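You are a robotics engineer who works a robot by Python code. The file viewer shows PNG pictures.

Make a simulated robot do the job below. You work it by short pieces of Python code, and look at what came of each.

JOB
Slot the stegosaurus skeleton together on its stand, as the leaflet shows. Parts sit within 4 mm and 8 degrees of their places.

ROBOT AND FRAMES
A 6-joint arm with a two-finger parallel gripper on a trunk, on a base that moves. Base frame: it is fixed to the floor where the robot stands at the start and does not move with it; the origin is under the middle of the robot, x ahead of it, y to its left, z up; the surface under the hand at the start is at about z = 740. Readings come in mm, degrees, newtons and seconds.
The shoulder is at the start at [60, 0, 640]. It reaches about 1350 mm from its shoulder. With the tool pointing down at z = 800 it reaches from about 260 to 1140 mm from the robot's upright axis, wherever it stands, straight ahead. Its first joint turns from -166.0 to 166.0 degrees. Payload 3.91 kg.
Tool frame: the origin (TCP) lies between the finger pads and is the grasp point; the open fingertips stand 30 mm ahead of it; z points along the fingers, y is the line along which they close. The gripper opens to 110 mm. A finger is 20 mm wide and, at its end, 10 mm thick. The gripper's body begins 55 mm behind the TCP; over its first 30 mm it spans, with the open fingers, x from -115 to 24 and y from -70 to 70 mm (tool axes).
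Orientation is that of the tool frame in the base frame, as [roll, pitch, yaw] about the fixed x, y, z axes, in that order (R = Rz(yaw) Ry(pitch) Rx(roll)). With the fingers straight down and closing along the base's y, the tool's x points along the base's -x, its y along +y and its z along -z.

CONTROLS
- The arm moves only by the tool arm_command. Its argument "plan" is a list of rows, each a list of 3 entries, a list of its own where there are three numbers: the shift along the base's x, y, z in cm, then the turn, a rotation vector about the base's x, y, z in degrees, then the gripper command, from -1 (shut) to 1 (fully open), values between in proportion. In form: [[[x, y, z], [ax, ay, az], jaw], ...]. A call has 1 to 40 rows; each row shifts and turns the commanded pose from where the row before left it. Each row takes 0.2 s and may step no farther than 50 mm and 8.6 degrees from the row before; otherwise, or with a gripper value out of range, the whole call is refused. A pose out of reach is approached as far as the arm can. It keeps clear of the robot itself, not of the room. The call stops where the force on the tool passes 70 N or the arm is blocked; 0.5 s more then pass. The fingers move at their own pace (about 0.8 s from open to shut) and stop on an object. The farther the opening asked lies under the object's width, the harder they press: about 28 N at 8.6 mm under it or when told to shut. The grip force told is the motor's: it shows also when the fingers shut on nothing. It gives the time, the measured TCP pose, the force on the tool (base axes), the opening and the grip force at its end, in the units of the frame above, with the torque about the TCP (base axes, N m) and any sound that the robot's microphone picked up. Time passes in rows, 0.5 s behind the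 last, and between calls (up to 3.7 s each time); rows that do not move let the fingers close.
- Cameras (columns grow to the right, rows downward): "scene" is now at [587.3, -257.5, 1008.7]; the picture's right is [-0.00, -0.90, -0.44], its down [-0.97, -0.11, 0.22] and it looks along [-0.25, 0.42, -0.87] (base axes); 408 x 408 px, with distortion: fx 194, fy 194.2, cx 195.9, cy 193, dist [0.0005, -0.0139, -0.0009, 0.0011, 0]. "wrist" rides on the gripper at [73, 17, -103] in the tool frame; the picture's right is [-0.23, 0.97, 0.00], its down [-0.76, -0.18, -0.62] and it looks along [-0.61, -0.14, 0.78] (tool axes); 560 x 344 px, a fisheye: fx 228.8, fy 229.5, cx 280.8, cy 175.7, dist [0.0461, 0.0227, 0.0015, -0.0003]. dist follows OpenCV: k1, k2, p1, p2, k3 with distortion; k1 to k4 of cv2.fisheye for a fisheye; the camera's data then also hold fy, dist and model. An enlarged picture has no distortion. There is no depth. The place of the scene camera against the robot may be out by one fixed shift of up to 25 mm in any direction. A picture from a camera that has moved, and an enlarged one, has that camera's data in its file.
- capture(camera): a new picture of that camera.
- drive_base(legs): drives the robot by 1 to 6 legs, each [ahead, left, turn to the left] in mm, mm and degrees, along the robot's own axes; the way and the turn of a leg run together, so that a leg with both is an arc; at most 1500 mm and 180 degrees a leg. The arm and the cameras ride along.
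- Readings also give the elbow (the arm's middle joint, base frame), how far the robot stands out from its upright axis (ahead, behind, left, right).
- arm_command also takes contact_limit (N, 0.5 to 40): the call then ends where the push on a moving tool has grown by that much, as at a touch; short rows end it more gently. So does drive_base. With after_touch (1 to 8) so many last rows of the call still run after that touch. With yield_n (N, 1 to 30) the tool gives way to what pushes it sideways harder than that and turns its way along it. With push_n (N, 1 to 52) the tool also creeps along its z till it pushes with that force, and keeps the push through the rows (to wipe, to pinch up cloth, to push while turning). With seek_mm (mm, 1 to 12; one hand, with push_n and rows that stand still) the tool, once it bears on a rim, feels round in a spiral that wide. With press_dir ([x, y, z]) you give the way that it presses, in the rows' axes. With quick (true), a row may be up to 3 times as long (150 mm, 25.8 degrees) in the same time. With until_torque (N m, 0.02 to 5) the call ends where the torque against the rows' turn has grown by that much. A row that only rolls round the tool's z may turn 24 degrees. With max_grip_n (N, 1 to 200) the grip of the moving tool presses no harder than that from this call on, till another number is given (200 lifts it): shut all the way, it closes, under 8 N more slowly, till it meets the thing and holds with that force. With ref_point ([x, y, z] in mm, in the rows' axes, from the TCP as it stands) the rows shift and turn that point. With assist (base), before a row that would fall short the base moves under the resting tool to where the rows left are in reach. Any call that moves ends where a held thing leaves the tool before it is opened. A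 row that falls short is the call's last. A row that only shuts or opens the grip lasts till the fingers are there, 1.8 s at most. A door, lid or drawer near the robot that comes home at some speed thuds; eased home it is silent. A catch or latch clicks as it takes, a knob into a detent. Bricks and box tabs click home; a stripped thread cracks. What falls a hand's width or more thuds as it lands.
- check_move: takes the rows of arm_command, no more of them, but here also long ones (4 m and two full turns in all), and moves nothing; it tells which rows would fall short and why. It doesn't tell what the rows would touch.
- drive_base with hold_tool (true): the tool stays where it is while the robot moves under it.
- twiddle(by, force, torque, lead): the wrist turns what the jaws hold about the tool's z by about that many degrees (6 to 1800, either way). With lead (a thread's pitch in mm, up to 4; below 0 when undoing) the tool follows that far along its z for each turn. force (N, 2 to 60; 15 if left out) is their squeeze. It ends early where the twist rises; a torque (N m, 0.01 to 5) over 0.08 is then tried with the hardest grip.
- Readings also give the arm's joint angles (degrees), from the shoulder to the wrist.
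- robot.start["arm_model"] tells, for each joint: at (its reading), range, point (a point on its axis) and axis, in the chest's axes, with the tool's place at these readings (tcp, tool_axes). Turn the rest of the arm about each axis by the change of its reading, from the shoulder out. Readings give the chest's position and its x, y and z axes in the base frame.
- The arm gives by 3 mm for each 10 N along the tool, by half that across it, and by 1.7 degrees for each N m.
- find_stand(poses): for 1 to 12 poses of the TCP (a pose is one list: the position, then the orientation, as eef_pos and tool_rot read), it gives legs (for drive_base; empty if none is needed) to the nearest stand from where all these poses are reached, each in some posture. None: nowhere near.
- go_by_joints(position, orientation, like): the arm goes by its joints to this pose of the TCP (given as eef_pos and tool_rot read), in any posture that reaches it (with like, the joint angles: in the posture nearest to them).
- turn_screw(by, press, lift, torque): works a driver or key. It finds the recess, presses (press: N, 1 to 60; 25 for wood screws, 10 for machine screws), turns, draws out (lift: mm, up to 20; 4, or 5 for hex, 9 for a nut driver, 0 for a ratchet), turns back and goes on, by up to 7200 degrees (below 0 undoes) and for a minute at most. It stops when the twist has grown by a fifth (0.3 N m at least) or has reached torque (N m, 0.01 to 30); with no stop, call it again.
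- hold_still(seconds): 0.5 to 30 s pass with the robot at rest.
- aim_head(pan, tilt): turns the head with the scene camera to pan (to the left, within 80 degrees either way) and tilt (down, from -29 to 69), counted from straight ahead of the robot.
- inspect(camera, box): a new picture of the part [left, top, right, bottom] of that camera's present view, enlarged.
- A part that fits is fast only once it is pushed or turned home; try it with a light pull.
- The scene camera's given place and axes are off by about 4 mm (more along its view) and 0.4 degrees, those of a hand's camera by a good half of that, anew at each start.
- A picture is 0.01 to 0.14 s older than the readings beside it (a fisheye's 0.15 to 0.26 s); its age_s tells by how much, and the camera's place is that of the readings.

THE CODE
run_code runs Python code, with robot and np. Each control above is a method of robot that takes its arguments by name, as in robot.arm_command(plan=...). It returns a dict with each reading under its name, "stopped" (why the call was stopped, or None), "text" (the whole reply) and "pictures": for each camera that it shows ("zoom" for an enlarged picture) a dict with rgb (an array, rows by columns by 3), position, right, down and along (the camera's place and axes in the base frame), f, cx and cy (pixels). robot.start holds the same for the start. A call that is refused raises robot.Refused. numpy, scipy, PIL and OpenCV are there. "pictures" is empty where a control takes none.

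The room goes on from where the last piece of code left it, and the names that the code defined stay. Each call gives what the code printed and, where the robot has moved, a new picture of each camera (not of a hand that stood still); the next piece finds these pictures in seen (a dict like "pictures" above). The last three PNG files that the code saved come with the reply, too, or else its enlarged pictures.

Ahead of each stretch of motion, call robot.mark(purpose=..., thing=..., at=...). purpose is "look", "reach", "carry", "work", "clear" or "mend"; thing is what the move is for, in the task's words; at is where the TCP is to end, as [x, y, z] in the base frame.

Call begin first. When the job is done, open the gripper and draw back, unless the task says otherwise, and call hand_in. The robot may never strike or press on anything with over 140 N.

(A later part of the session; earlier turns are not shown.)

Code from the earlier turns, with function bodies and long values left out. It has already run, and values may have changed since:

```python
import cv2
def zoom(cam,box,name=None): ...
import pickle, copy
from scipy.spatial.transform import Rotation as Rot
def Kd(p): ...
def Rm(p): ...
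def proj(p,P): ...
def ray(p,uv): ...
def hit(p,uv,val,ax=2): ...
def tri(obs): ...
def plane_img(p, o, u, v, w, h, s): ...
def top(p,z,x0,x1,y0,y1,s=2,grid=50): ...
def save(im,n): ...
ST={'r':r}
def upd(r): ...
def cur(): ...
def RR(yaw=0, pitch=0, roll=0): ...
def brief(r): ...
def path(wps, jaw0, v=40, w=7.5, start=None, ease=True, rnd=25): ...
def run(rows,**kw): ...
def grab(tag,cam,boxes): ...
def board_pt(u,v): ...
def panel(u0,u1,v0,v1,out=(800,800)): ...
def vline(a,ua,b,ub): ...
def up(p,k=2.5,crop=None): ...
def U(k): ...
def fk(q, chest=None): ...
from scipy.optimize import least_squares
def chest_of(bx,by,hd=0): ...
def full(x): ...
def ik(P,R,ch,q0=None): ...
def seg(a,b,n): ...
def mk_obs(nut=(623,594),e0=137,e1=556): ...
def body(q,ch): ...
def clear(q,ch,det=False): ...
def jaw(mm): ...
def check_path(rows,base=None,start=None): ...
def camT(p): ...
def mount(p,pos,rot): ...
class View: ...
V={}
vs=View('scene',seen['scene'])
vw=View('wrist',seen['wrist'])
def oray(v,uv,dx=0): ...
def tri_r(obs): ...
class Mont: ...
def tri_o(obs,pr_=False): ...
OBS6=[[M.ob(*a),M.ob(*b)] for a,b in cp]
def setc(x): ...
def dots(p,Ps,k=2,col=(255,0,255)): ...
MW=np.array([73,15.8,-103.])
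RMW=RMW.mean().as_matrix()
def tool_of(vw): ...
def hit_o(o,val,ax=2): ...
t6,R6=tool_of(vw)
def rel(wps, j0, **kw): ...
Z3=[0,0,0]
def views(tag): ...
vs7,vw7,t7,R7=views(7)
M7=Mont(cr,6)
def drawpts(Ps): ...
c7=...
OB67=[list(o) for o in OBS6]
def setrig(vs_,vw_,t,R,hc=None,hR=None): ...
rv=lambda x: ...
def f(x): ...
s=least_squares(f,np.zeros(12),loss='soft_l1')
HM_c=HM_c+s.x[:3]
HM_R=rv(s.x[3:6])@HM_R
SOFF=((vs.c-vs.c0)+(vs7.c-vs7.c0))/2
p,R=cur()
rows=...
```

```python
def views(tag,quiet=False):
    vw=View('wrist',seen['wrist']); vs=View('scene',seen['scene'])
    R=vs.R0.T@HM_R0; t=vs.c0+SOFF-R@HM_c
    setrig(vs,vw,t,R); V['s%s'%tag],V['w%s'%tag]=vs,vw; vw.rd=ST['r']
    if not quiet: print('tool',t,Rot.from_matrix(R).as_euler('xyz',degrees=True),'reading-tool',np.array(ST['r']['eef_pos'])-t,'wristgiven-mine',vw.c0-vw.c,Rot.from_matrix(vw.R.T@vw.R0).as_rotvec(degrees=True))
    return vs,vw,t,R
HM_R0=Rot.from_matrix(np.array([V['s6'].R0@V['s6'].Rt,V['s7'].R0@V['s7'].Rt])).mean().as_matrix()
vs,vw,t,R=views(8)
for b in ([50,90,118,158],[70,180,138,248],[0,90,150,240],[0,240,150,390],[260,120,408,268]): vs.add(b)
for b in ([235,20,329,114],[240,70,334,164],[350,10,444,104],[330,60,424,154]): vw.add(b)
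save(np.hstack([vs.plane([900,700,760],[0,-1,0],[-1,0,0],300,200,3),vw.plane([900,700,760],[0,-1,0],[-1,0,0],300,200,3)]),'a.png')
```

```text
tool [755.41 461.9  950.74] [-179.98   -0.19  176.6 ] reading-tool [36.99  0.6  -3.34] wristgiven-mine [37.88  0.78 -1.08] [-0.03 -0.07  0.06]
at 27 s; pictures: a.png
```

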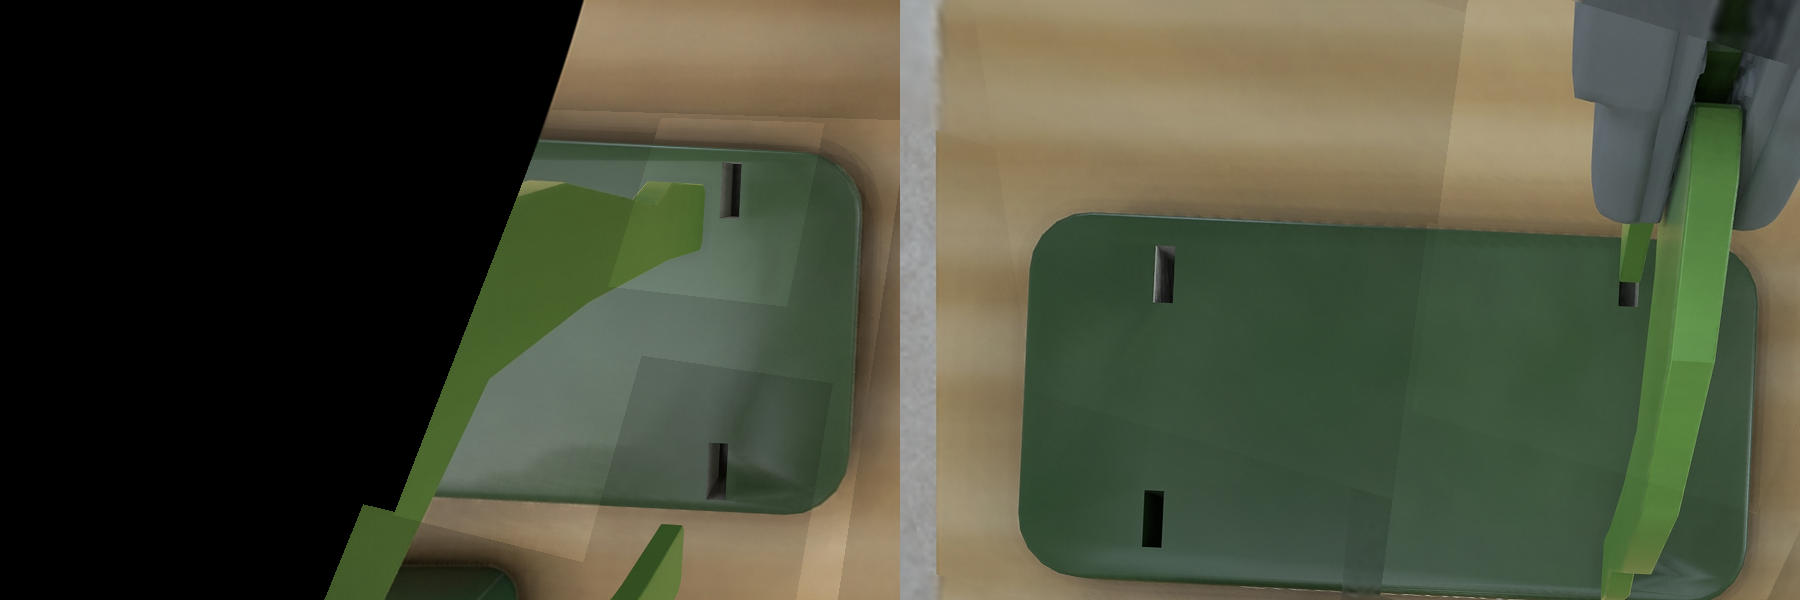

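```python
from scipy.ndimage import gaussian_filter1d
class Part:
    # flat part: X along its face, Y through its thickness, Z up
    def __init__(s,name,out,th=5.9,T=(0,0,0),R=None,solid=True):
        s.name=name; s.out=np.array(out,float); s.th=th; s.T=np.array(T,float); s.R=np.eye(3) if R is None else np.array(R); s.solid=solid; s._m=None
    def w(s,L): return np.asarray(L,float)@s.R.T+s.T
    def l(s,P): return (np.asarray(P,float)-s.T)@s.R
    def mask(s):
        key=s.out.tobytes()
        if s._m is None or s._m[0]!=key:
            lo=s.out.min(0)-2; sz=((s.out.max(0)+2-lo)*5).astype(int)+1; m=np.zeros((sz[1],sz[0]),np.uint8)
            cv2.fillPoly(m,[np.round((s.out-lo)*5*16).astype(np.int32)],1,shift=4); m=cv2.erode(m,np.ones((3,3),np.uint8)); s._m=(key,lo,m)
        return s._m[1:]
    def blocks(s,X,c,grow=0):
        if not s.solid: return np.zeros(len(X),bool)
        a=s.l(X); d=s.l(c)-a; h=s.th/2-0.05+grow; dy=np.where(np.abs(d[:,1])<1e-6,1e-6,d[:,1]); L=np.linalg.norm(d,axis=1)
        t1=(-h-a[:,1])/dy; t2=(h-a[:,1])/dy; t0=np.maximum(np.minimum(t1,t2),0.6/L); te=np.minimum(np.maximum(t1,t2),1)
        lo,m=s.mask(); tt=t0[:,None]+(te-t0)[:,None]*np.linspace(0,1,48)
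        i=np.round((a[:,0,None]+tt*d[:,0,None]-lo[0])*5).astype(int); j=np.round((a[:,2,None]+tt*d[:,2,None]-lo[1])*5).astype(int)
        ok=(i>=0)&(j>=0)&(i<m.shape[1])&(j<m.shape[0]); hitm=np.zeros(i.shape,bool); hitm[ok]=m[j[ok],i[ok]]>0
        return hitm.any(1)&(te>t0)
    def samples(s,step=2.0):
        # rows: vertex a, vertex b, fraction, side (-1..1), is cross edge
        n=len(s.out); S=[]
        for i in range(n):
            j=(i+1)%n; L=np.linalg.norm(s.out[j]-s.out[i])
            if L>2.2:
                k=max(2,int(L/step)); 
                for fr in (0.7+(np.arange(k)+.5)/k*(L-1.4))/L:
                    for sd in ((-1,1) if s.solid else (0,)): S.append((i,j,fr,sd,0))
            if s.solid:
                e1=s.out[i]-s.out[i-1]; e2=s.out[j]-s.out[i]
                if e1@e2/np.linalg.norm(e1)/np.linalg.norm(e2)<np.cos(np.radians(22)):
                    for sd in (-.55,0,.55): S.append((i,j,0,sd,1))
        return np.array(S)
    def pts(s,S):
        a=s.out[S[:,0].astype(int)]; b=s.out[S[:,1].astype(int)]; q=a+(b-a)*S[:,2:3]
        return s.w(np.c_[q[:,0],S[:,3]*s.th/2,q[:,1]])
    def tans(s,S):
        e=s.out[S[:,1].astype(int)]-s.out[S[:,0].astype(int)]; e/=np.linalg.norm(e,axis=1)[:,None]
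        t=np.c_[e[:,0],0*e[:,0],e[:,1]]; t[S[:,4]>0]=[0,1,0]; return t@s.R.T
    def facing(s,S,c):
        if not s.solid: return np.ones(len(S),bool)
        o=s.out; area=np.sum(o[:,0]*np.roll(o[:,1],-1)-np.roll(o[:,0],-1)*o[:,1]); e=np.roll(o,-1,0)-o
        N=np.sign(area)*np.c_[e[:,1],0*e[:,0],-e[:,0]]; d=s.l(c)-s.l(s.pts(S)); i=S[:,0].astype(int)
        f1=np.sum(N[i]*d,1)>0
        return np.where(S[:,4]>0,f1|(np.sum(N[i-1]*d,1)>0),f1|(d[:,1]*S[:,3]>0))
def hand_blocks(X,v):
    w=v.width/2; a=(X-v.t)@v.Rt; d=(v.c-v.t)@v.Rt-a; d=np.where(np.abs(d)<1e-9,1e-9,d); o=np.zeros(len(X),bool)
    B=[([-26,-75,-200],[26,75,-53])]
    for sg in (1,-1):
        for y1,z1 in ((11,31),(16,14),(20,-10)):
            ys=sorted([sg*(w+.1),sg*(w+y1)]); B.append(([-11,ys[0],-55],[11,ys[1],z1]))
    for lo,hi in B:
        t1=(np.array(lo)-a)/d; t2=(np.array(hi)-a)/d; tn=np.minimum(t1,t2).max(1); tf=np.maximum(t1,t2).min(1); o|=(tf>np.maximum(tn,0))&(tn<1)
    return o
def visible(p,v,occ,step=2.0,region=None):
    S=p.samples(step); X=p.pts(S)
    if region is not None: k=region(p.l(X),X); S=S[k]; X=X[k]
    if not len(S): return S,X
    ok=p.facing(S,v.c)&~hand_blocks(X,v)&((X-v.c)@v.R[2]>10)
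    for o in set(list(occ)+[p]): ok&=~o.blocks(X,v.c)
    return S[ok],X[ok]
def find_edges(p,v,occ,rng,step=2.0,region=None,minres=450,thr=2.0):
    S,X=visible(p,v,occ,step,region)
    if not len(S): return None
    tau=p.tans(S); D=X-v.c; dist=np.linalg.norm(D,axis=1); d=D/dist[:,None]; n=np.cross(d,tau); sn=np.linalg.norm(n,axis=1); n/=np.maximum(sn,1e-6)[:,None]
    st=0.06; K=int(rng/st)+10; ks=np.arange(-K,K+1)*st; tp=np.cross(n,d)
    G=D[:,None,None,:]+ks[None,:,None,None]*n[:,None,None,:]+np.array([-.3,0,.3])[None,None,:,None]*tp[:,None,None,:]
    raw=v.sample(G).astype(float); res=v.res.reshape(len(S),-1); I=raw.mean(2)
    g=np.linalg.norm(gaussian_filter1d(I,2.2,axis=1,order=1,mode='nearest'),axis=2)/st*0.1
    pk=(g>=np.roll(g,1,1))&(g>np.roll(g,-1,1))&(np.abs(ks)<=rng)
    sc=np.where(pk,np.minimum(g,10)*np.exp(-0.5*(ks/(rng*0.7))**2),0); k=np.clip(sc.argmax(1),1,2*K-1); r_=np.arange(len(S))
    a,b,c=g[r_,k-1],g[r_,k],g[r_,k+1]; off=ks[k]+st*0.5*(a-c)/np.minimum(a-2*b+c,-1e-9)
    ok=(sc.max(1)>0)&(b>thr)&(sn>0.3)&(res.min(1)>minres)&(res.max(1)==res.min(1))&(raw.reshape(len(S),-1,3).max(2).min(1)>0)
    if not ok.any(): return None
    dn=D+off[:,None]*n; nn=np.cross(dn,tau); nn/=np.maximum(np.linalg.norm(nn,axis=1),1e-9)[:,None]
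    return dict(p=p,v=v,S=S[ok],n=(nn@v.R.T)[ok],w=np.minimum(b[ok]/5,1)**.5)
def eres(E): return np.sum(((E['p'].pts(E['S'])-E['v'].c)@E['v'].R.T)*E['n'],1)*E['w']
def fit(setx,sig,items,occ=(),rngs=(2.0,1.0,0.5),step=2.0,extra=None,quiet=False,**kw):
    # items: (part, view, region); sig: prior spread of each unknown
    sig=np.array(sig,float); x=np.zeros(len(sig))
    for rg in rngs:
        setx(x); Es=[e for e in (find_edges(it[0],it[1],occ,rg,step,it[2] if len(it)>2 else None,**kw) for it in items) if e]
        def f(x):
            setx(x); r_=np.concatenate([eres(e) for e in Es])/0.15 if Es else np.zeros(0); c=max(1,rg*1.5)
            return np.r_[np.sign(r_)*c*np.sqrt(np.log1p((r_/c)**2)),x/sig,extra() if extra else []]
        so=least_squares(f,x,x_scale=np.minimum(sig,1),max_nfev=25); x=so.x
    setx(x); sd=np.sqrt(np.diag(np.linalg.pinv(so.jac.T@so.jac)))
    if not quiet: print('fit',[(e['p'].name,e['v'].cam[0],len(e['S']),round(float(np.median(np.abs(eres(e)))),2)) for e in Es])
    return x,sd
def overlay(parts,occ=()):
    def d(im,c):
        for p in parts:
            S,X=visible(p,c['view'],list(occ)+list(parts),0.8)
            if not len(X): continue
            v=c['view']; uv=proj(c,c['position']+(X-v.c)@v.R.T@c['Rv'])
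            for u,w in uv:
                if np.isfinite(u) and 0<=u<im.shape[1]-1 and 0<=w<im.shape[0]-1: cv2.circle(im,(int(round(u*8)),int(round(w*8))),6,(255,0,255),-1,cv2.LINE_AA,3)
    return d
def sym(h): h=np.array(h,float); return np.vstack([h,(h*[-1,1])[::-1]])
def yawR(a): return Rot.from_euler('z',a,degrees=True).as_matrix()
# rig: tool pose from the head's given pose
HG=np.mean([V[k].Rt.T@(V[k].c0-V[k].t) for k in ('s6','s7')],0); print(HG)
CAL=dict(S=SOFF.copy(),d=np.zeros(3),hR=HM_R.copy(),MW=MW.copy(),wR=RMW.T.copy())
def rig(vs_,vw_):
    R=vs_.R0.T@HM_R0; t=vs_.c0-R@HG
    vw_.c=t+R@CAL['MW']; vw_.R=CAL['wR']@R.T; vs_.c=vs_.c0+CAL['S']+R@CAL['d']; vs_.R=CAL['hR']@R.T
    vs_.t=vw_.t=t; vs_.Rt=vw_.Rt=R; return t,R
for k,w_ in ((6,35.2),(7,5.8),(8,5.8)):
    print(rig(V['s%d'%k],V['w%d'%k])[0]); V['s%d'%k].width=V['w%d'%k].width=w_
GH=[(3.3,-11.6),(3.3,-1.3),(4.6,0),(12.8,0),(31.8,-9.4),(47.6,-37),(53.2,-72),(49.6,-110),(54.4,-120),(54.4,-150),(36.7,-150),(36.7,-110),(33.8,-80),(29.2,-56),(8.2,-37.6)]
green=Part('green',sym(GH),T=[570,-248,893],R=yawR(88.3))
T0,Rg=green.T.copy(),green.R.copy(); GH=np.array(GH,float)
def sx(x):
    green.T=T0+x[:3]; green.R=rv(x[3:6])@Rg; green.out=sym(GH+x[7:].reshape(-1,2)); green.th=5.9+x[6]
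x,sd=fit(sx,[2,2,2,1,1,1,.3]+[.4]*30,[(green,V['s6'],lambda L,X:X[:,2]>756),(green,V['w6'],lambda L,X:X[:,2]>756)],rngs=(1.5,.8,.4))
print(x[:7],green.T); print(green.out[:15].T)
M=Mont([V['s6'].crop(green.w([0,0,-50]),150,600),V['w6'].crop(green.w([0,0,-50]),110,600)],2); M.save(overlay([green]))
```

```text
[-64.1  -30.61 -14.99]
[ 573.89 -243.61  951.98]
[ 568.93 -249.14  896.85]
[793.08 462.86 950.51]
fit [('green', 's', 335, 0.05), ('green', 'w', 276, 0.06)]
[ 0.33 -0.14 -0.09  0.15 -0.07  0.05 -0.18] [ 570.33 -248.14  892.91]
[[   3.03    3.59    4.42   12.74   31.69   47.57   53.38   49.36   54.3
    54.7    37.21   36.45   33.49   29.      8.18]
 [ -11.12   -1.53    0.21    0.56   -9.55  -37.02  -72.   -110.57 -120.44
  -150.   -149.99 -110.06  -80.11  -55.95  -37.32]]
at 27 s; pictures: a.png
```

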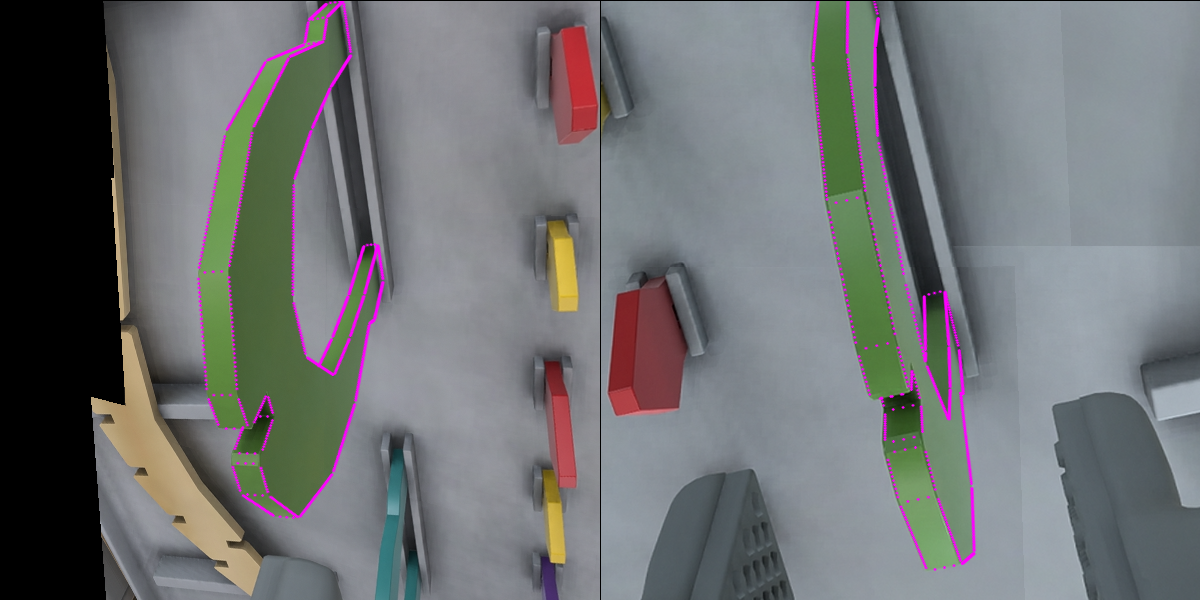

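```python
vs,vw=V['s8'],V['w8']; t,R=vs.t,vs.Rt
green.T=t+R@np.array([1.0,0,4]); green.R=R@np.diag([1,-1,-1])
# stand frame: origin midway between the rear holes on the top face, Y towards the head
STD=dict(T=np.array([794,457.,760]),yaw=-2.6,L=155,a=46,b=40.7,hl=9.4,hw=3.3)
holes=[Part('hole%d'%i,[(-1,-1),(1,-1),(1,1),(-1,1)],solid=False) for i in range(4)]
def set_stand(D):
    Rz=yawR(D['yaw'])
    for h_,(x_,y_) in zip(holes,[(D['a'],0),(-D['a'],0),(D['b'],D['L']),(-D['b'],D['L'])]):
        h_.T=D['T']+Rz@[x_,y_,0]; h_.R=Rz@np.array([[1,0,0],[0,0,1],[0,-1,0]]); h_.out=np.array([(-1,-1),(1,-1),(1,1),(-1,1)])*[D['hl'],D['hw']]
set_stand(STD)
ctr=[green.w([-45,0,-145]),green.w([45,0,-145]),holes[0].T,holes[1].T,holes[2].T]
M=Mont([v.crop(P,40,360,upv=[1,0,0]) for v in (vs,vw) for P in ctr],5); M.save(overlay([green]+holes))
```

```text
at 27 s; pictures: a.png
```

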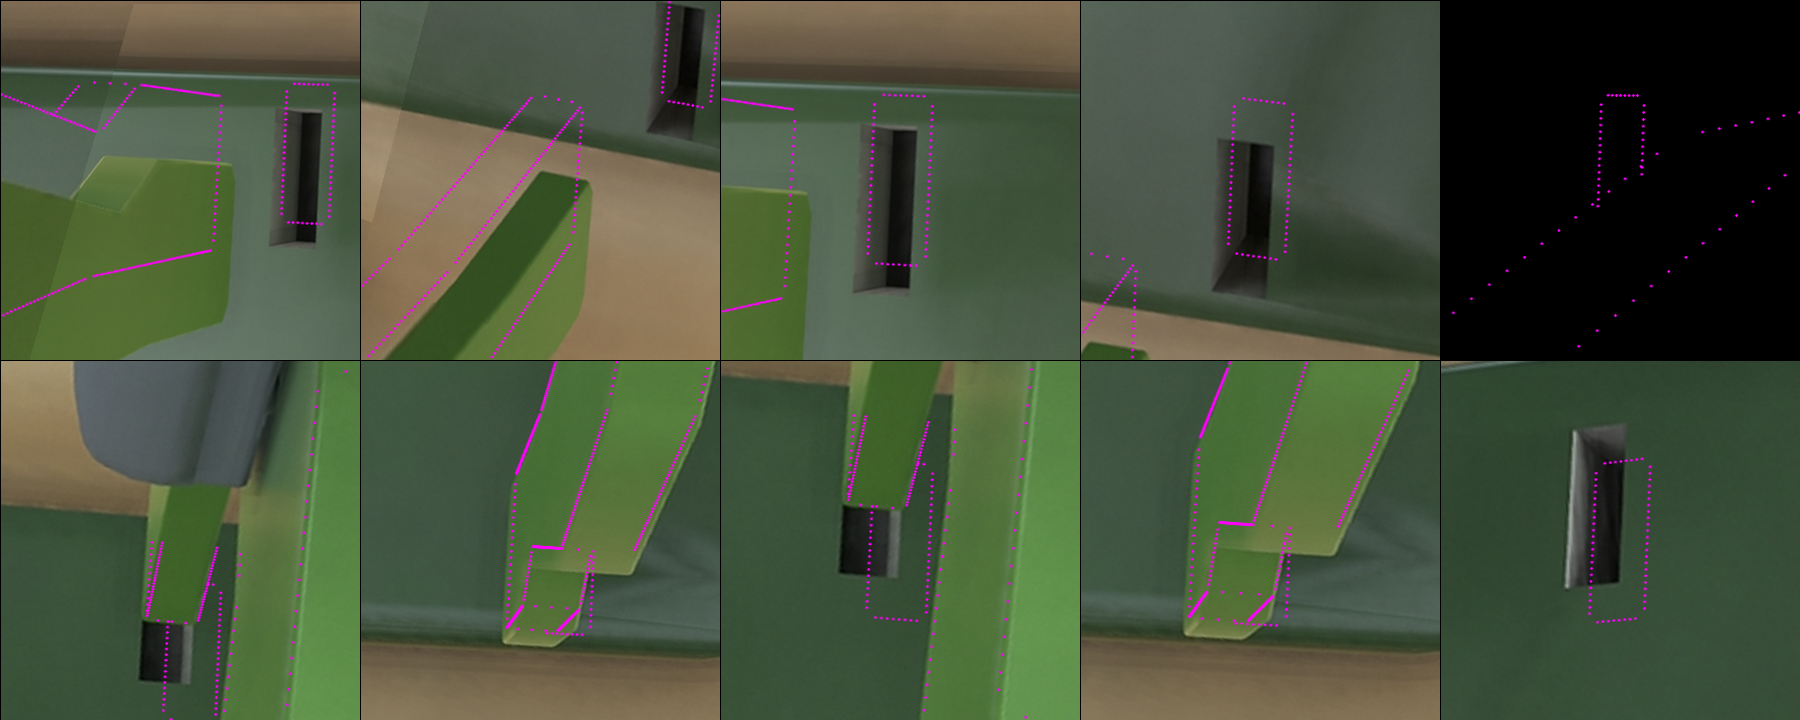

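```python
GH=green.out[:15].copy(); GH[0,0]=GH[1,0]=3.3
GH=np.vstack([GH[:9],[[54.4,-149],[53.4,-150.5],[37.6,-150.5],[36.6,-149]],GH[11:]]); green.out=sym(GH)
C0=copy.deepcopy(CAL); R6=V['s6'].Rt
def set_d(d):
    CAL['d']=np.array(d,float); CAL['S']=SOFF-R6@CAL['d']
# offset needed at this yaw: +6.5 mm in x
A=(R-R6)[:2,:2]; d0=np.r_[np.linalg.solve(A,[6.5,0.5]),0]; set_d(d0); rig(vs,vw); print(d0,CAL['S'])
green.T=t+R@np.array([2.0,0.3,4]); STD['T']=np.array([797.8,460,760]); set_stand(STD)
T0,Rg,S0=green.T.copy(),green.R.copy(),copy.deepcopy(STD)
def sx(x):
    green.T=T0+x[:3]; green.R=rv(x[3:6])@Rg; set_d(d0+[x[6],x[7],0]); rig(vs,vw); vs.c=vs.c+[0,0,x[8]]
    STD['T']=S0['T']+x[9:12]; STD['yaw']=S0['yaw']+x[12]
    for i,k in enumerate(['L','a','b','hl','hw']): STD[k]=S0[k]+x[13+i]
    set_stand(STD); g_=GH.copy(); g_[9:13,1]+=x[18]; green.out=sym(g_)
items=[(p_,v) for p_ in [green]+holes for v in (vs,vw)]
x,sd=fit(sx,[2,2,1,1,1,1,3,3,.3,3,3,3,2,3,1,1,.5,.3,1.5],items,occ=[green],rngs=(3,2,1,.5),minres=350)
print(x,sd,STD,CAL['S'],CAL['d'])
print('leg in tool',R.T@(green.T-t),Rot.from_matrix(R.T@green.R@np.diag([1,-1,-1])).as_rotvec(degrees=True))
ctr=[green.w([-45,0,-145]),green.w([45,0,-145]),holes[0].T,holes[1].T,holes[3].T]
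M=Mont([v.crop(P,40,360,upv=[1,0,0]) for v in (vs,vw) for P in ctr],5); M.save(overlay([green]+holes))
```

```text
[-3.68 -2.87  0.  ] [-15.33 -16.23   2.67]
fit [('green', 's', 261, 0.1), ('green', 'w', 160, 0.08), ('hole0', 's', 21, 0.02), ('hole0', 'w', 10, 0.27), ('hole1', 's', 24, 0.04), ('hole2', 'w', 24, 0.06), ('hole3', 'w', 13, 0.07)]
[-0.28 -0.2   1.39  0.23  0.41  0.06 -0.31  1.8   0.99 -1.25  0.35  5.71
 -0.15 -2.89  0.2  -0.66 -0.07 -0.17  1.12] [0.1  0.04 0.2  0.02 0.04 0.02 0.03 0.06 0.2  0.08 0.07 0.32 0.03 0.14
 0.11 0.08 0.06 0.02 0.2 ] {'T': array([796.55, 460.35, 765.71]), 'yaw': np.float64(-2.7452001578550385), 'L': np.float64(152.10645880407492), 'a': np.float64(46.20167757369891), 'b': np.float64(40.040027550427034), 'hl': np.float64(9.33298925211143), 'hw': np.float64(3.1304073865774327)} [-17.11 -15.85   2.67] [-4.   -1.07  0.  ]
leg in tool [2.27 0.08 2.61] [-0.21  0.42 -0.06]
at 27 s; pictures: a.png
```

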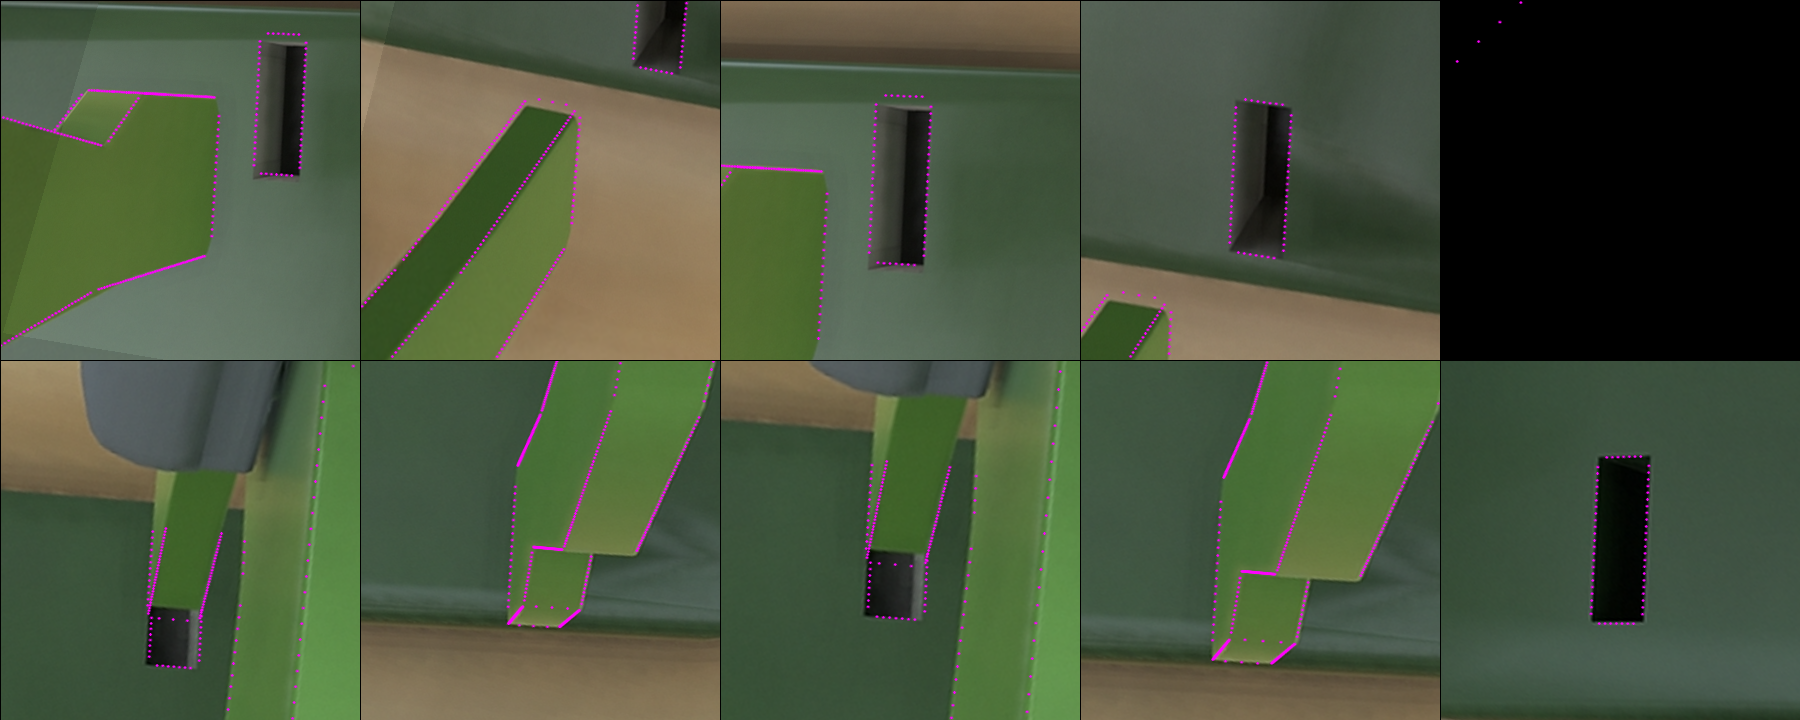

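```python
GH=green.out[:17].copy(); GH[9]=[54.4,-147.3]; GH[10]=[52.6,-149.5]; GH[11]=[38.4,-149.5]; GH[12]=[36.6,-147.3]
STD['a']=45.8; STD['hl']=9.3; STD['T'][0]-=0.4
T0,Rg,S0,d0=green.T.copy(),green.R.copy(),copy.deepcopy(STD),CAL['d'].copy(); T6,Rg6=np.array([570.33,-248.14,892.91]),rv([.15,-.07,.05])@yawR(88.3)
g6=Part('green6',green.out,5.72,T6,Rg6); hR0=CAL['hR'].copy(); SO0=SOFF.copy()
def sx(x):
    global SOFF
    green.T=T0+x[:3]; green.R=rv(x[3:6])@Rg; SOFF=SO0+x[24:27]; CAL['hR']=rv(x[27:30])@hR0; set_d(d0+[x[6],x[7],0])
    for k in (6,8): rig(V['s%d'%k],V['w%d'%k])
    STD['T']=S0['T']+x[9:12]; STD['yaw']=S0['yaw']+x[12]
    for i,k in enumerate(['L','a','b','hl','hw']): STD[k]=S0[k]+x[13+i]
    g6.T=T6+x[18:21]; g6.R=rv(x[21:24])@Rg6; green.th=g6.th=5.8+x[8]
    set_stand(STD); g6.out=green.out=sym(GH+x[30:].reshape(-1,2))
def ex():
    o=[]
    for ob in OBS6:
        X,e=tri_r([(v.c,v.R.T@d) for v,d in ob]); o+=list(e[0]/0.1)
        if ob is OBS6[2]: o.append((X[2]-743)/0.3)
    return o
hi=lambda L,X:X[:,2]>756
items=[(p_,v) for p_ in [green]+holes for v in (vs,vw)]+[(g6,V['s6'],hi),(g6,V['w6'],hi)]
x,sd=fit(sx,[2,2,1,1,1,1,3,3,.2,3,3,3,2,3,1,1,.5,.3]+[1]*6+[1]*3+[.3]*3+[.4]*34,items,occ=[green],rngs=(.9,.5,.4),minres=350,extra=ex)
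print(x[:30],STD,CAL['S'],CAL['d'],green.th); print(green.out[:17].T)
print('leg in tool',R.T@(green.T-t),Rot.from_matrix(R.T@green.R@np.diag([1,-1,-1])).as_rotvec(degrees=True))
ctr=[green.w([-45,0,-145]),green.w([45,0,-145]),holes[0].T,holes[1].T,holes[3].T]
M=Mont([v.crop(P,40,300,upv=[1,0,0]) for v in (vs,vw) for P in ctr],5); M.save(overlay([green]+holes))
```

```text
fit [('green', 's', 265, 0.04), ('green', 'w', 163, 0.03), ('hole0', 's', 24, 0.01), ('hole0', 'w', 11, 0.03), ('hole1', 's', 22, 0.02), ('hole2', 'w', 24, 0.05), ('hole3', 'w', 13, 0.04), ('green6', 's', 347, 0.04), ('green6', 'w', 280, 0.05)]
[ 0.59 -0.19 -0.88  0.03 -0.   -0.01 -0.86 -1.61  0.01  0.89  0.15 -1.08
  0.05  0.32  0.29  0.1  -0.01  0.04 -0.11  0.62 -0.   -0.24 -0.09 -0.11
 -1.17 -0.41  0.68  0.01  0.28  0.18] {'T': array([797.04, 460.5 , 764.63]), 'yaw': np.float64(-2.694164056058172), 'L': np.float64(152.42274899126807), 'a': np.float64(46.085693007381074), 'b': np.float64(40.13780391659046), 'hl': np.float64(9.293039975961584), 'hw': np.float64(3.168019270699728)} [-16.65 -15.46   3.35] [-4.85 -2.68  0.  ] 5.809540333542592
[[   3.26    3.23    4.8    13.06   32.13   48.06   53.94   49.79   54.92
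    54.94   52.61   38.33   37.58   36.6    33.9    29.      8.11]
 [ -11.23   -1.13    0.41    0.38   -9.57  -37.02  -71.83 -110.89 -120.81
  -147.35 -149.15 -149.16 -147.64 -110.28  -80.25  -55.58  -37.58]]
leg in tool [ 1.66 -0.07  3.48] [-0.24  0.42 -0.05]
at 27 s; pictures: a.png
```

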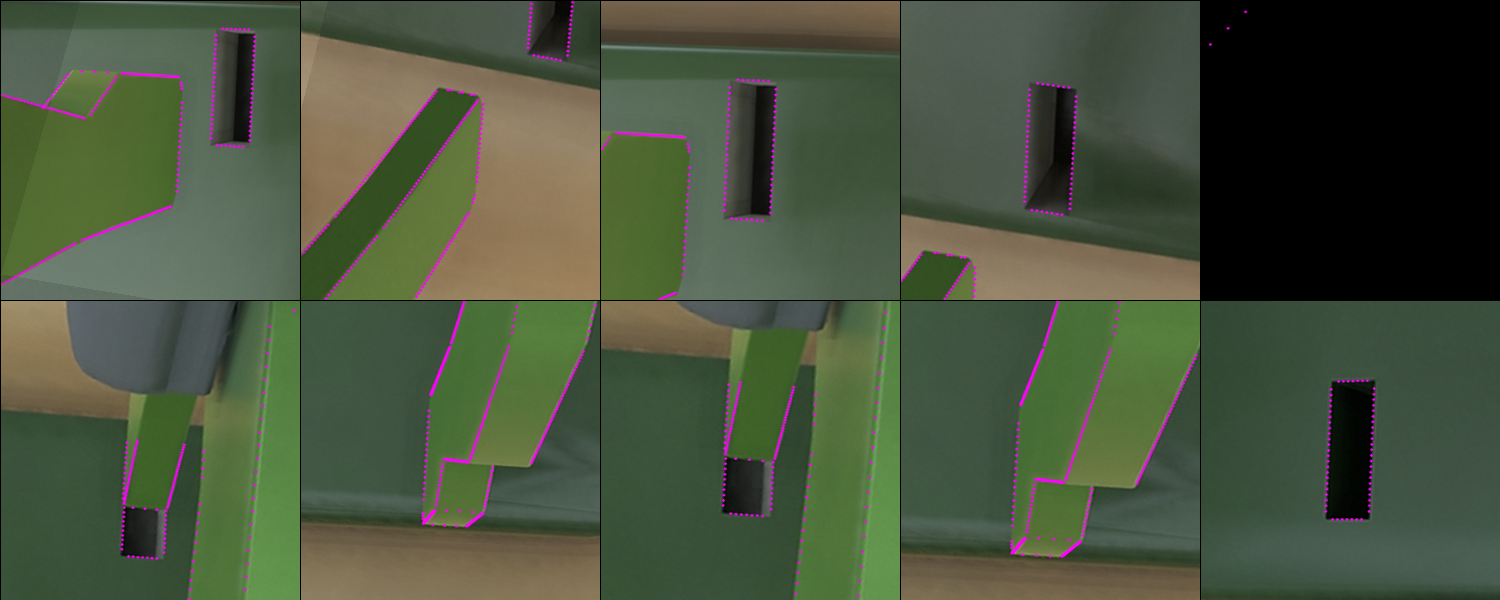

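```python
def need(part,Lp,Pd,Rd,t):
    dR=Rd@part.R.T; return dR@(t-part.w(Lp))+np.array(Pd,float)-t, Rot.from_matrix(dR).as_rotvec(degrees=True)
def hold(part,t,R): part.inh=(R.T@(part.T-t),R.T@part.R)
def follow(part,t,R): part.T=t+R@part.inh[0]; part.R=R@part.inh[1]
hold(green,t,R); FOOT=[0,0,-149.15]
d,w=need(green,FOOT,STD['T']+[0,0,3.5],yawR(180+STD['yaw']),t); print(d,w,t+d)
r=run(rel([(d,-1,w)],-1,v=14))
```

```text
[  5.6   -2.36 -29.74] [-0.25 -0.6   0.66] [798.67 460.5  920.78]
{'stopped': None, 'clock': 28.3, 'eef_pos': [799.9, 458.0, 918.5], 'tool_rot': [-179.5, 0.7, 177.1], 'wrist_force': [-0.5, -0.9, 0.4], 'moment': [-0.01, -0.03, -0.01], 'width': 5.9, 'grip_force': 28.3, 'joint angles': [-32.0, 27.5, 0.0, 69.0, -0.8, 83.0, 35.0]}
  >> ["joints allow a turn about the tool's z of: [130.0, -200.0]"]
at 28 s; pictures: scene, wrist
```

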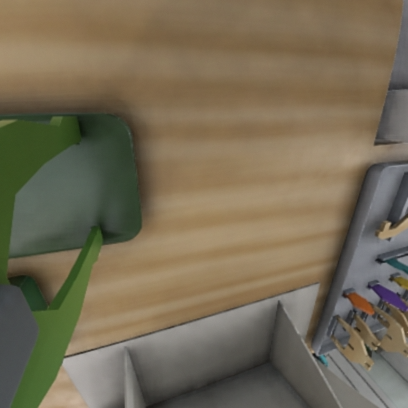

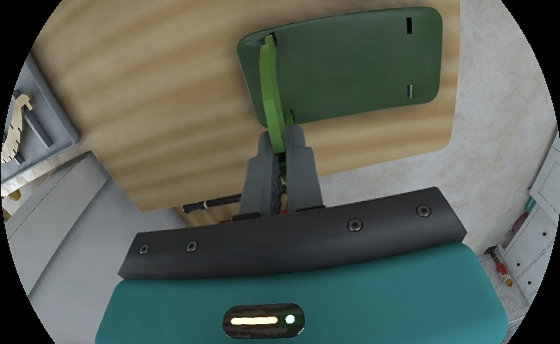

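```python
def views(tag,quiet=False):
    vw=View('wrist',seen['wrist']); vs=View('scene',seen['scene']); t,R=rig(vs,vw)
    vs.width=vw.width=ST['r']['width']; V['s%s'%tag],V['w%s'%tag]=vs,vw; vw.rd=ST['r']
    if not quiet: print('tool',t,Rot.from_matrix(R).as_euler('xyz',degrees=True),'reading-tool',np.array(ST['r']['eef_pos'])-t)
    return vs,vw,t,R
def fit_leg(leg,hs,vs,vw,name='a.png'):
    t,R=vs.t,vs.Rt; follow(leg,t,R); T0,Rg,S0=leg.T.copy(),leg.R.copy(),copy.deepcopy(STD)
    for P in (hs[0].T,hs[1].T): vs.around(P,34); vw.around(P,47)
    for h_ in holes:
        if h_ not in hs: vw.around(h_.T,47)
    vs.around(leg.w([0,0,-70]),70); vw.around(leg.w([30,0,-60]),60)
    def sx(x):
        leg.T=T0+x[:3]; leg.R=rv(x[3:6])@Rg; STD['T']=S0['T']+x[6:9]; STD['yaw']=S0['yaw']+x[9]; set_stand(STD)
    x,sd=fit(sx,[.5,.2,.5,.3,.3,.2,1,1,1,.3],[(p_,v) for p_ in [leg]+holes for v in (vs,vw)],occ=[leg],rngs=(1.5,.8,.4),minres=350)
    print(x); hold(leg,t,R)
    M=Mont([v.crop(P,36,330,upv=[1,0,0]) for v in (vs,vw) for P in (hs[0].T,hs[1].T)],4,name); M.save(overlay([leg]+holes))
vs,vw,t,R=views(9); fit_leg(green,holes[:2],vs,vw)
d,w=need(green,FOOT,STD['T'],yawR(180+STD['yaw']),t); print('tcp shift',d,'turn',w,'foot off',STD['T']-green.w(FOOT),STD)
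```

```text
tool [800.71 458.76 919.95] [-179.38    0.66  177.09] reading-tool [-0.81 -0.76 -1.45]
fit [('green', 's', 236, 0.04), ('green', 'w', 173, 0.04), ('hole0', 's', 4, 0.14), ('hole0', 'w', 13, 0.01), ('hole1', 's', 4, 0.03), ('hole1', 'w', 13, 0.02), ('hole2', 'w', 9, 0.06), ('hole3', 'w', 2, 0.18)]
[-0.01 -0.01  0.   -0.02 -0.02  0.01  0.5  -0.27 -0.04  0.  ]
tcp shift [-1.53  1.48 -2.71] turn [0.41 0.24 0.17] foot off [-2.16  2.57 -2.71] {'T': array([797.53, 460.23, 764.59]), 'yaw': np.float64(-2.690304674123908), 'L': np.float64(152.42274899126807), 'a': np.float64(46.085693007381074), 'b': np.float64(40.13780391659046), 'hl': np.float64(9.293039975961584), 'hw': np.float64(3.168019270699728)}
at 28 s; pictures: a.png
```

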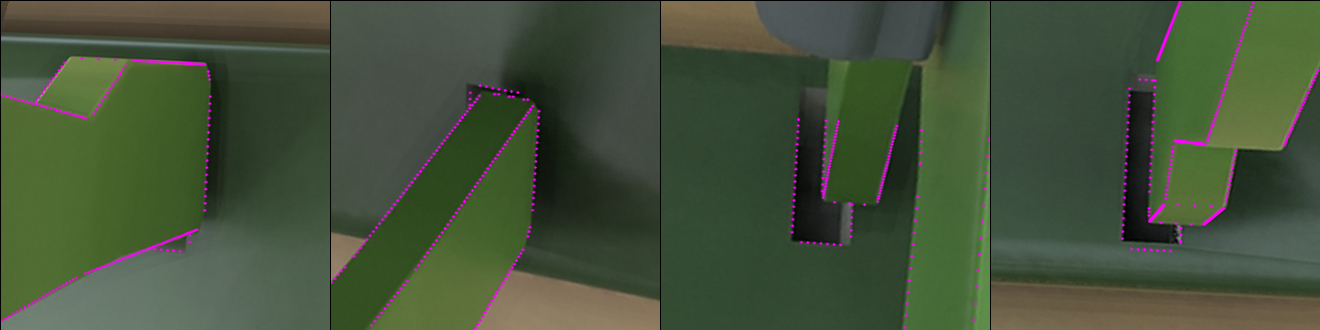

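```python
def fine(d,w,j,n=2,settle=2):
    return [[list(map(float,np.array(d)/10/n)),list(map(float,np.array(w)/n)),j] for _ in range(n)]+[[Z3,Z3,j] for _ in range(settle)]
tp,Rp=t.copy(),R.copy(); d=d+[0,0,1.7]
r=run(fine(d,w,-1))
```

```text
{'stopped': None, 'clock': 29.2, 'eef_pos': [798.8, 458.6, 915.6], 'tool_rot': [-179.9, 0.5, 177.6], 'wrist_force': [0.4, -0.1, -0.1], 'moment': [-0.03, -0.01, 0.02], 'width': 5.9, 'grip_force': 28.1, 'joint angles': [-32.0, 27.3, 0.0, 69.5, -0.4, 82.4, 34.5]}
  >> ['mean force: [0.0, -0.19, -0.31]', "joints allow a turn about the tool's z of: [130.0, -200.0]"]
at 29 s; pictures: scene, wrist
```

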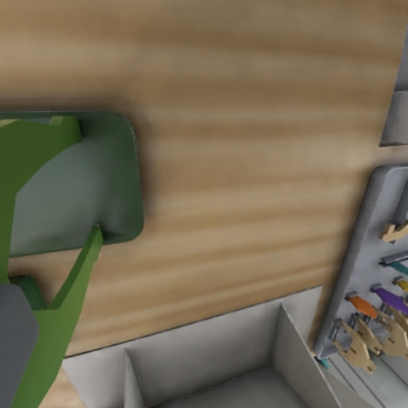

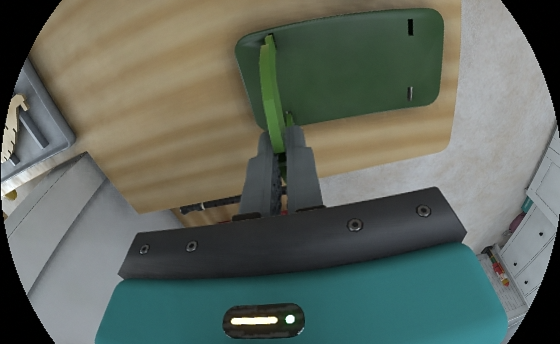

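```python
vs,vw,t,R=views(10); print('asked',d,w,'got',t-tp,Rot.from_matrix(R@Rp.T).as_rotvec(degrees=True))
fit_leg(green,holes[:2],vs,vw)
d,w=need(green,FOOT,STD['T'],yawR(180+STD['yaw']),t); print('tcp shift',d,'turn',w,'foot off',STD['T']-green.w(FOOT),STD['T'])
```

```text
tool [798.82 460.03 917.3 ] [-179.8     0.63  177.58] reading-tool [-0.02 -1.43 -1.7 ]
asked [-1.53  1.48 -1.01] [0.41 0.24 0.17] got [-1.89  1.27 -2.65] [0.42 0.01 0.5 ]
fit [('green', 's', 230, 0.05), ('green', 'w', 164, 0.05), ('hole0', 's', 11, 0.04), ('hole0', 'w', 8, 0.13), ('hole1', 's', 12, 0.02), ('hole1', 'w', 11, 0.02), ('hole2', 'w', 24, 0.04), ('hole3', 'w', 10, 0.36)]
[-0.04  0.01  0.01 -0.01 -0.   -0.01 -0.52 -0.25  1.44  0.34]
tcp shift [-0.12 -0.04  1.36] turn [-0.    0.23  0.03] foot off [-0.74 -0.05  1.37] [797.01 459.98 766.03]
at 29 s; pictures: a.png
```

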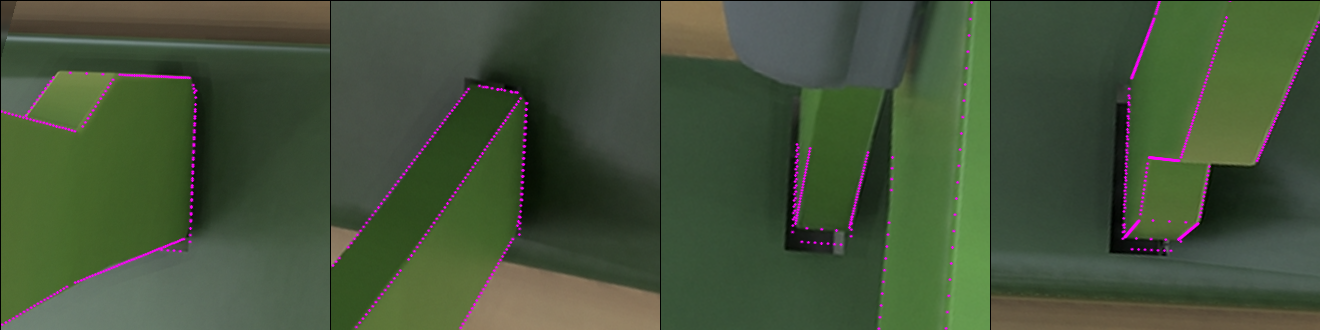

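```python
def grown_blocks(o,X,c,g=0.3):
    if not o.solid: return np.zeros(len(X),bool)
    k=('g',o.out.tobytes())
    if getattr(o,'_g',(None,))[0]!=k:
        q=Part(o.name,o.out,o.th+2*g); lo,m=q.mask(); q._m=(q._m[0],lo,cv2.dilate(m,np.ones((7,7),np.uint8))); o._g=(k,q)
    q=o._g[1]; q.T,q.R,q.th=o.T,o.R,o.th+2*g
    return q.blocks(X,c)
def edge_profiles(p,v,occ,rng,step,region,minres):
    S,X=visible(p,v,occ,step,region)
    if not len(S): return None
    tau=p.tans(S); D=X-v.c; d=D/np.linalg.norm(D,axis=1)[:,None]; n=np.cross(d,tau); sn=np.linalg.norm(n,axis=1); n/=np.maximum(sn,1e-6)[:,None]
    st=0.06; K=int(rng/st)+10; ks=np.arange(-K,K+1)*st; tp=np.cross(n,d)
    G=D[:,None,None,:]+ks[None,:,None,None]*n[:,None,None,:]+np.array([-.3,0,.3])[None,None,:,None]*tp[:,None,None,:]
    raw=v.sample(G).astype(float); res=v.res.reshape(len(S),-1); I=raw.mean(2)
    g=np.linalg.norm(gaussian_filter1d(I,2.2,axis=1,order=1,mode='nearest'),axis=2)/st*0.1
    free=np.ones(g.shape,bool)
    for o in occ:
        if o is not p and getattr(o,'held',False):
            sub=np.arange(0,2*K+1,3); Q=(v.c+G[:,sub,1]-2.0*d[:,None,:]*0).reshape(-1,3)
            b=grown_blocks(o,Q,v.c).reshape(len(S),-1); free&=~b[:,np.minimum((np.arange(2*K+1)+1)//3,len(sub)-1)]
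    ok=(sn>0.3)&(res.min(1)>minres)&(res.max(1)==res.min(1))&(raw.reshape(len(S),-1,3).max(2).min(1)>0)
    if not ok.any(): return None
    return S[ok],D[ok],tau[ok],n[ok],ks,g[ok],free[ok]
def find_edges(p,v,occ,rng,step=2.0,region=None,minres=350,thr=1.6):
    E=edge_profiles(p,v,occ,rng,step,region,minres)
    if E is None: return None
    S,D,tau,n,ks,g,free=E; st=0.06
    pk=(g>=np.roll(g,1,1))&(g>np.roll(g,-1,1))&(np.abs(ks)<=rng)&free
    sc=np.where(pk,np.minimum(g,8)*np.exp(-0.5*(ks/(rng*0.7))**2),0); k=np.clip(sc.argmax(1),1,len(ks)-2); r_=np.arange(len(S))
    a,b,c=g[r_,k-1],g[r_,k],g[r_,k+1]; off=ks[k]+st*0.5*(a-c)/np.minimum(a-2*b+c,-1e-9)
    ok=(sc.max(1)>0)&(b>thr)
    if not ok.any(): return None
    dn=D+off[:,None]*n; nn=np.cross(dn,tau); nn/=np.maximum(np.linalg.norm(nn,axis=1),1e-9)[:,None]
    return dict(p=p,v=v,S=S[ok],n=(nn@v.R.T)[ok],w=np.minimum(b[ok]/5,1)**.5)
def coarse(items,occ,rng=(3,3,3),st=0.25,step=2.0,prior=None):
    # best common shift of the parts, by total edge strength
    R_=np.linalg.norm(rng); gs=[np.arange(-a,a+1e-6,st) for a in rng]; G=np.stack(np.meshgrid(*gs,indexing='ij'),-1).reshape(-1,3); sc=np.zeros(len(G)); N=0
    for it in items:
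        E=edge_profiles(it[0],it[1],occ,min(R_,max(rng)*1.3),step,it[2] if len(it)>2 else None,350)
        if E is None: continue
        S,D,tau,n,ks,g,free=E; g=gaussian_filter1d(np.minimum(g,6)*free,2,axis=1); g=g-g.mean(1,keepdims=True)
        for i in range(len(S)): sc+=np.interp(G@n[i],ks,g[i],left=0,right=0)
        N+=len(S)
    if prior: sc=sc*np.exp(-0.5*np.sum((G/np.array(prior))**2,1))
    return G[sc.argmax()],round(sc.max()/max(N,1),2),N
def locate(vs_,vw_,static,held=None,rng=(2.5,2.5,2.5),hsig=(.5,.2,.5,.3,.3,.2),rsig=0.12,hreg=None,hrng=None,occ=(),step=2.0):
    # the static parts are the reference: finds the tool's pose, and the held part's pose in the hand
    t0,R0_=rig(vs_,vw_); cs,cw,Rs,Rw=vs_.c.copy(),vw_.c.copy(),vs_.R.copy(),vw_.R.copy()
    st=[s_ if isinstance(s_,tuple) else (s_,None) for s_ in static]; oc=[s_[0] for s_ in st]+list(occ)+([held] if held else [])
    def place(dt,dw):
        Q=rv(dw); t=t0+dt; R=Q@R0_
        vs_.c=t+Q@(cs-t0); vw_.c=t+Q@(cw-t0); vs_.R=Rs@Q.T; vw_.R=Rw@Q.T; vs_.t=vw_.t=t; vs_.Rt=vw_.Rt=R
        if held: follow(held,t,R)
    place(np.zeros(3),np.zeros(3))
    if held:
        held.held=True; its=[(held,v,hreg) for v in (vs_,vw_)]
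        if hrng:
            sh,q,N=coarse(its,[held],hrng,step=step,prior=np.array(hrng)*2+.1); print('held coarse',sh,q,N); held.inh=(held.inh[0]+R0_.T@sh,held.inh[1])
        a,B=held.inh
        def sx(x): held.inh=(a+x[:3],rv(x[3:])@B); follow(held,t0,R0_)
        x,sd=fit(sx,hsig,its,occ=[held],rngs=(1.0,.5,.3),step=step); print('held moved in hand',x,'now',held.inh[0])
    if st:
        its=[(p_,v,rg) for p_,rg in st for v in (vs_,vw_)]
        sh,q,N=coarse(its,oc,rng,step=step,prior=np.array(rng)*2); print('coarse',-sh,q,N)
        x,sd=fit(lambda x:place(x[:3]-sh,x[3:]),[1,1,1]+[rsig]*3,its,occ=oc,rngs=(.7,.4,.3),step=step); print('tool corr',x[:3]-sh,x[3:],'sd',sd[:3])
    return vs_.t,vs_.Rt
STD.update(T=np.array([797.04,460.5,764.63]),yaw=-2.69); set_stand(STD)
t,R=locate(vs,vw,holes,green)
def show(parts,ctrs,mm=36,n=330,name='a.png',vv=None,upv=[1,0,0],cols=None):
    vv=vv or (vs,vw); M=Mont([v.crop(P,mm,n,upv=upv) for v in vv for P in ctrs],cols or min(6,len(ctrs)*len(vv)),name); M.save(overlay(parts)); return M
show([green]+holes,[holes[0].T,holes[1].T])
d,w=need(green,FOOT,STD['T'],yawR(180+STD['yaw']),t); print('tcp shift',d,'turn',w,'foot off',STD['T']-green.w(FOOT))
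```

```text
fit [('green', 's', 229, 0.05), ('green', 'w', 167, 0.05)]
held moved in hand [-0.  0. -0.  0.  0. -0.] now [ 1.7  -0.07  3.47]
Traceback (most recent call last):
  File "code47", line 69, in <module>
    t,R=locate(vs,vw,holes,green)
        ~~~~~~^^^^^^^^^^^^^^^^^^^
  File "code47", line 65, in locate
    sh,q,N=coarse(its,oc,rng,step=step,prior=np.array(rng)*2); print('coarse',-sh,q,N)
           ~~~~~~^^^^^^^^^^^^^^^^^^^^^^^^^^^^^^^^^^^^^^^^^^^^
  File "code47", line 45, in coarse
    if prior: sc=sc*np.exp(-0.5*np.sum((G/np.array(prior))**2,1))
       ^^^^^
ValueError: The truth value of an array with more than one element is ambiguous. Use a.any() or a.all()
at 29 s; pictures: none, as the robot has not moved
```

```python
def coarse(items,occ,rng=(3,3,3),st=0.25,step=2.0,prior=None):
    R_=np.linalg.norm(rng); gs=[np.arange(-a,a+1e-6,st) for a in rng]; G=np.stack(np.meshgrid(*gs,indexing='ij'),-1).reshape(-1,3); sc=np.zeros(len(G)); N=0
    for it in items:
        E=edge_profiles(it[0],it[1],occ,min(R_,max(rng)*1.3),step,it[2] if len(it)>2 else None,350)
        if E is None: continue
        S,D,tau,n,ks,g,free=E; g=gaussian_filter1d(np.minimum(g,6)*free,2,axis=1); g=g-g.mean(1,keepdims=True)
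        for i in range(len(S)): sc+=np.interp(G@n[i],ks,g[i],left=0,right=0)
        N+=len(S)
    if prior is not None: sc=sc*np.exp(-0.5*np.sum((G/np.array(prior))**2,1))
    return G[sc.argmax()],round(sc.max()/max(N,1),2),N
t,R=locate(vs,vw,holes,green)
def show(parts,ctrs,mm=36,n=330,name='a.png',vv=None,upv=[1,0,0],cols=None):
    vv=vv or (vs,vw); M=Mont([v.crop(P,mm,n,upv=upv) for v in vv for P in ctrs],cols or min(6,len(ctrs)*len(vv)),name); M.save(overlay(parts)); return M
show([green]+holes,[holes[0].T,holes[1].T])
d,w=need(green,FOOT,STD['T'],yawR(180+STD['yaw']),t); print('tcp shift',d,'turn',w,'foot off',STD['T']-green.w(FOOT))
```

```text
fit [('green', 's', 229, 0.05), ('green', 'w', 167, 0.05)]
held moved in hand [-0. -0.  0. -0.  0.  0.] now [ 1.7  -0.07  3.47]
coarse [ 0.25 -0.5   0.25] 3.2 69
fit [('hole0', 's', 1, 0.32), ('hole0', 'w', 10, 0.02), ('hole1', 'w', 11, 0.01), ('hole2', 'w', 24, 0.05), ('hole3', 'w', 11, 0.01)]
tool corr [ 0.55 -0.29  0.14] [-0.06  0.03  0.03] sd [0.22 0.23 0.21]
tcp shift [-0.64  0.76 -0.18] turn [ 0.06  0.2  -0.35] foot off [-1.17  0.92 -0.17]
at 29 s; pictures: a.png
```

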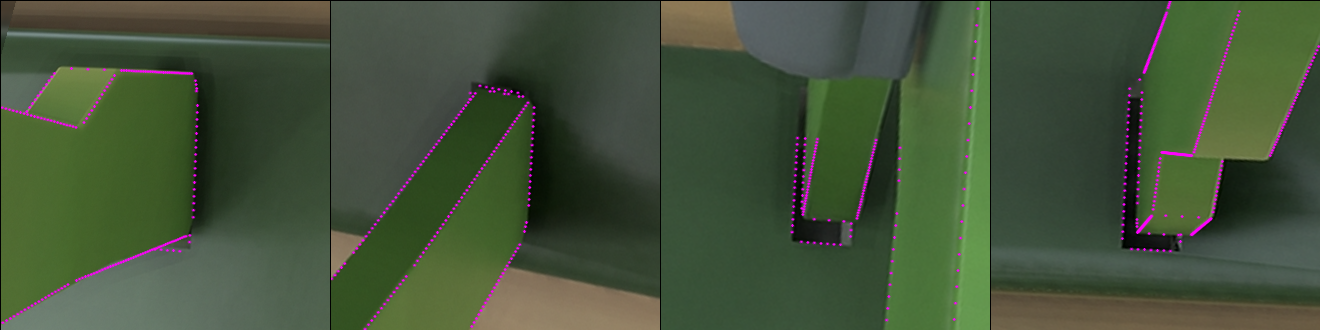

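```python
rows=fine([d[0],d[1]+0.1,0.3],w,-1,n=1,settle=2)+fine([0,0,-6],Z3,-1,n=6,settle=0)
r=run(rows,contact_limit=3)
```

```text
{'stopped': None, 'clock': 31.5, 'eef_pos': [798.1, 459.6, 910.5], 'tool_rot': [179.9, 0.3, 177.0], 'wrist_force': [0.8, 0.1, -0.2], 'moment': [0.05, -0.19, 0.04], 'width': 5.9, 'grip_force': 27.4, 'joint angles': [-32.0, 27.4, 0.0, 70.0, -0.2, 82.1, 34.9]}
  >> ["joints allow a turn about the tool's z of: [130.0, -200.0]"]
at 31 s; pictures: scene, wrist
```

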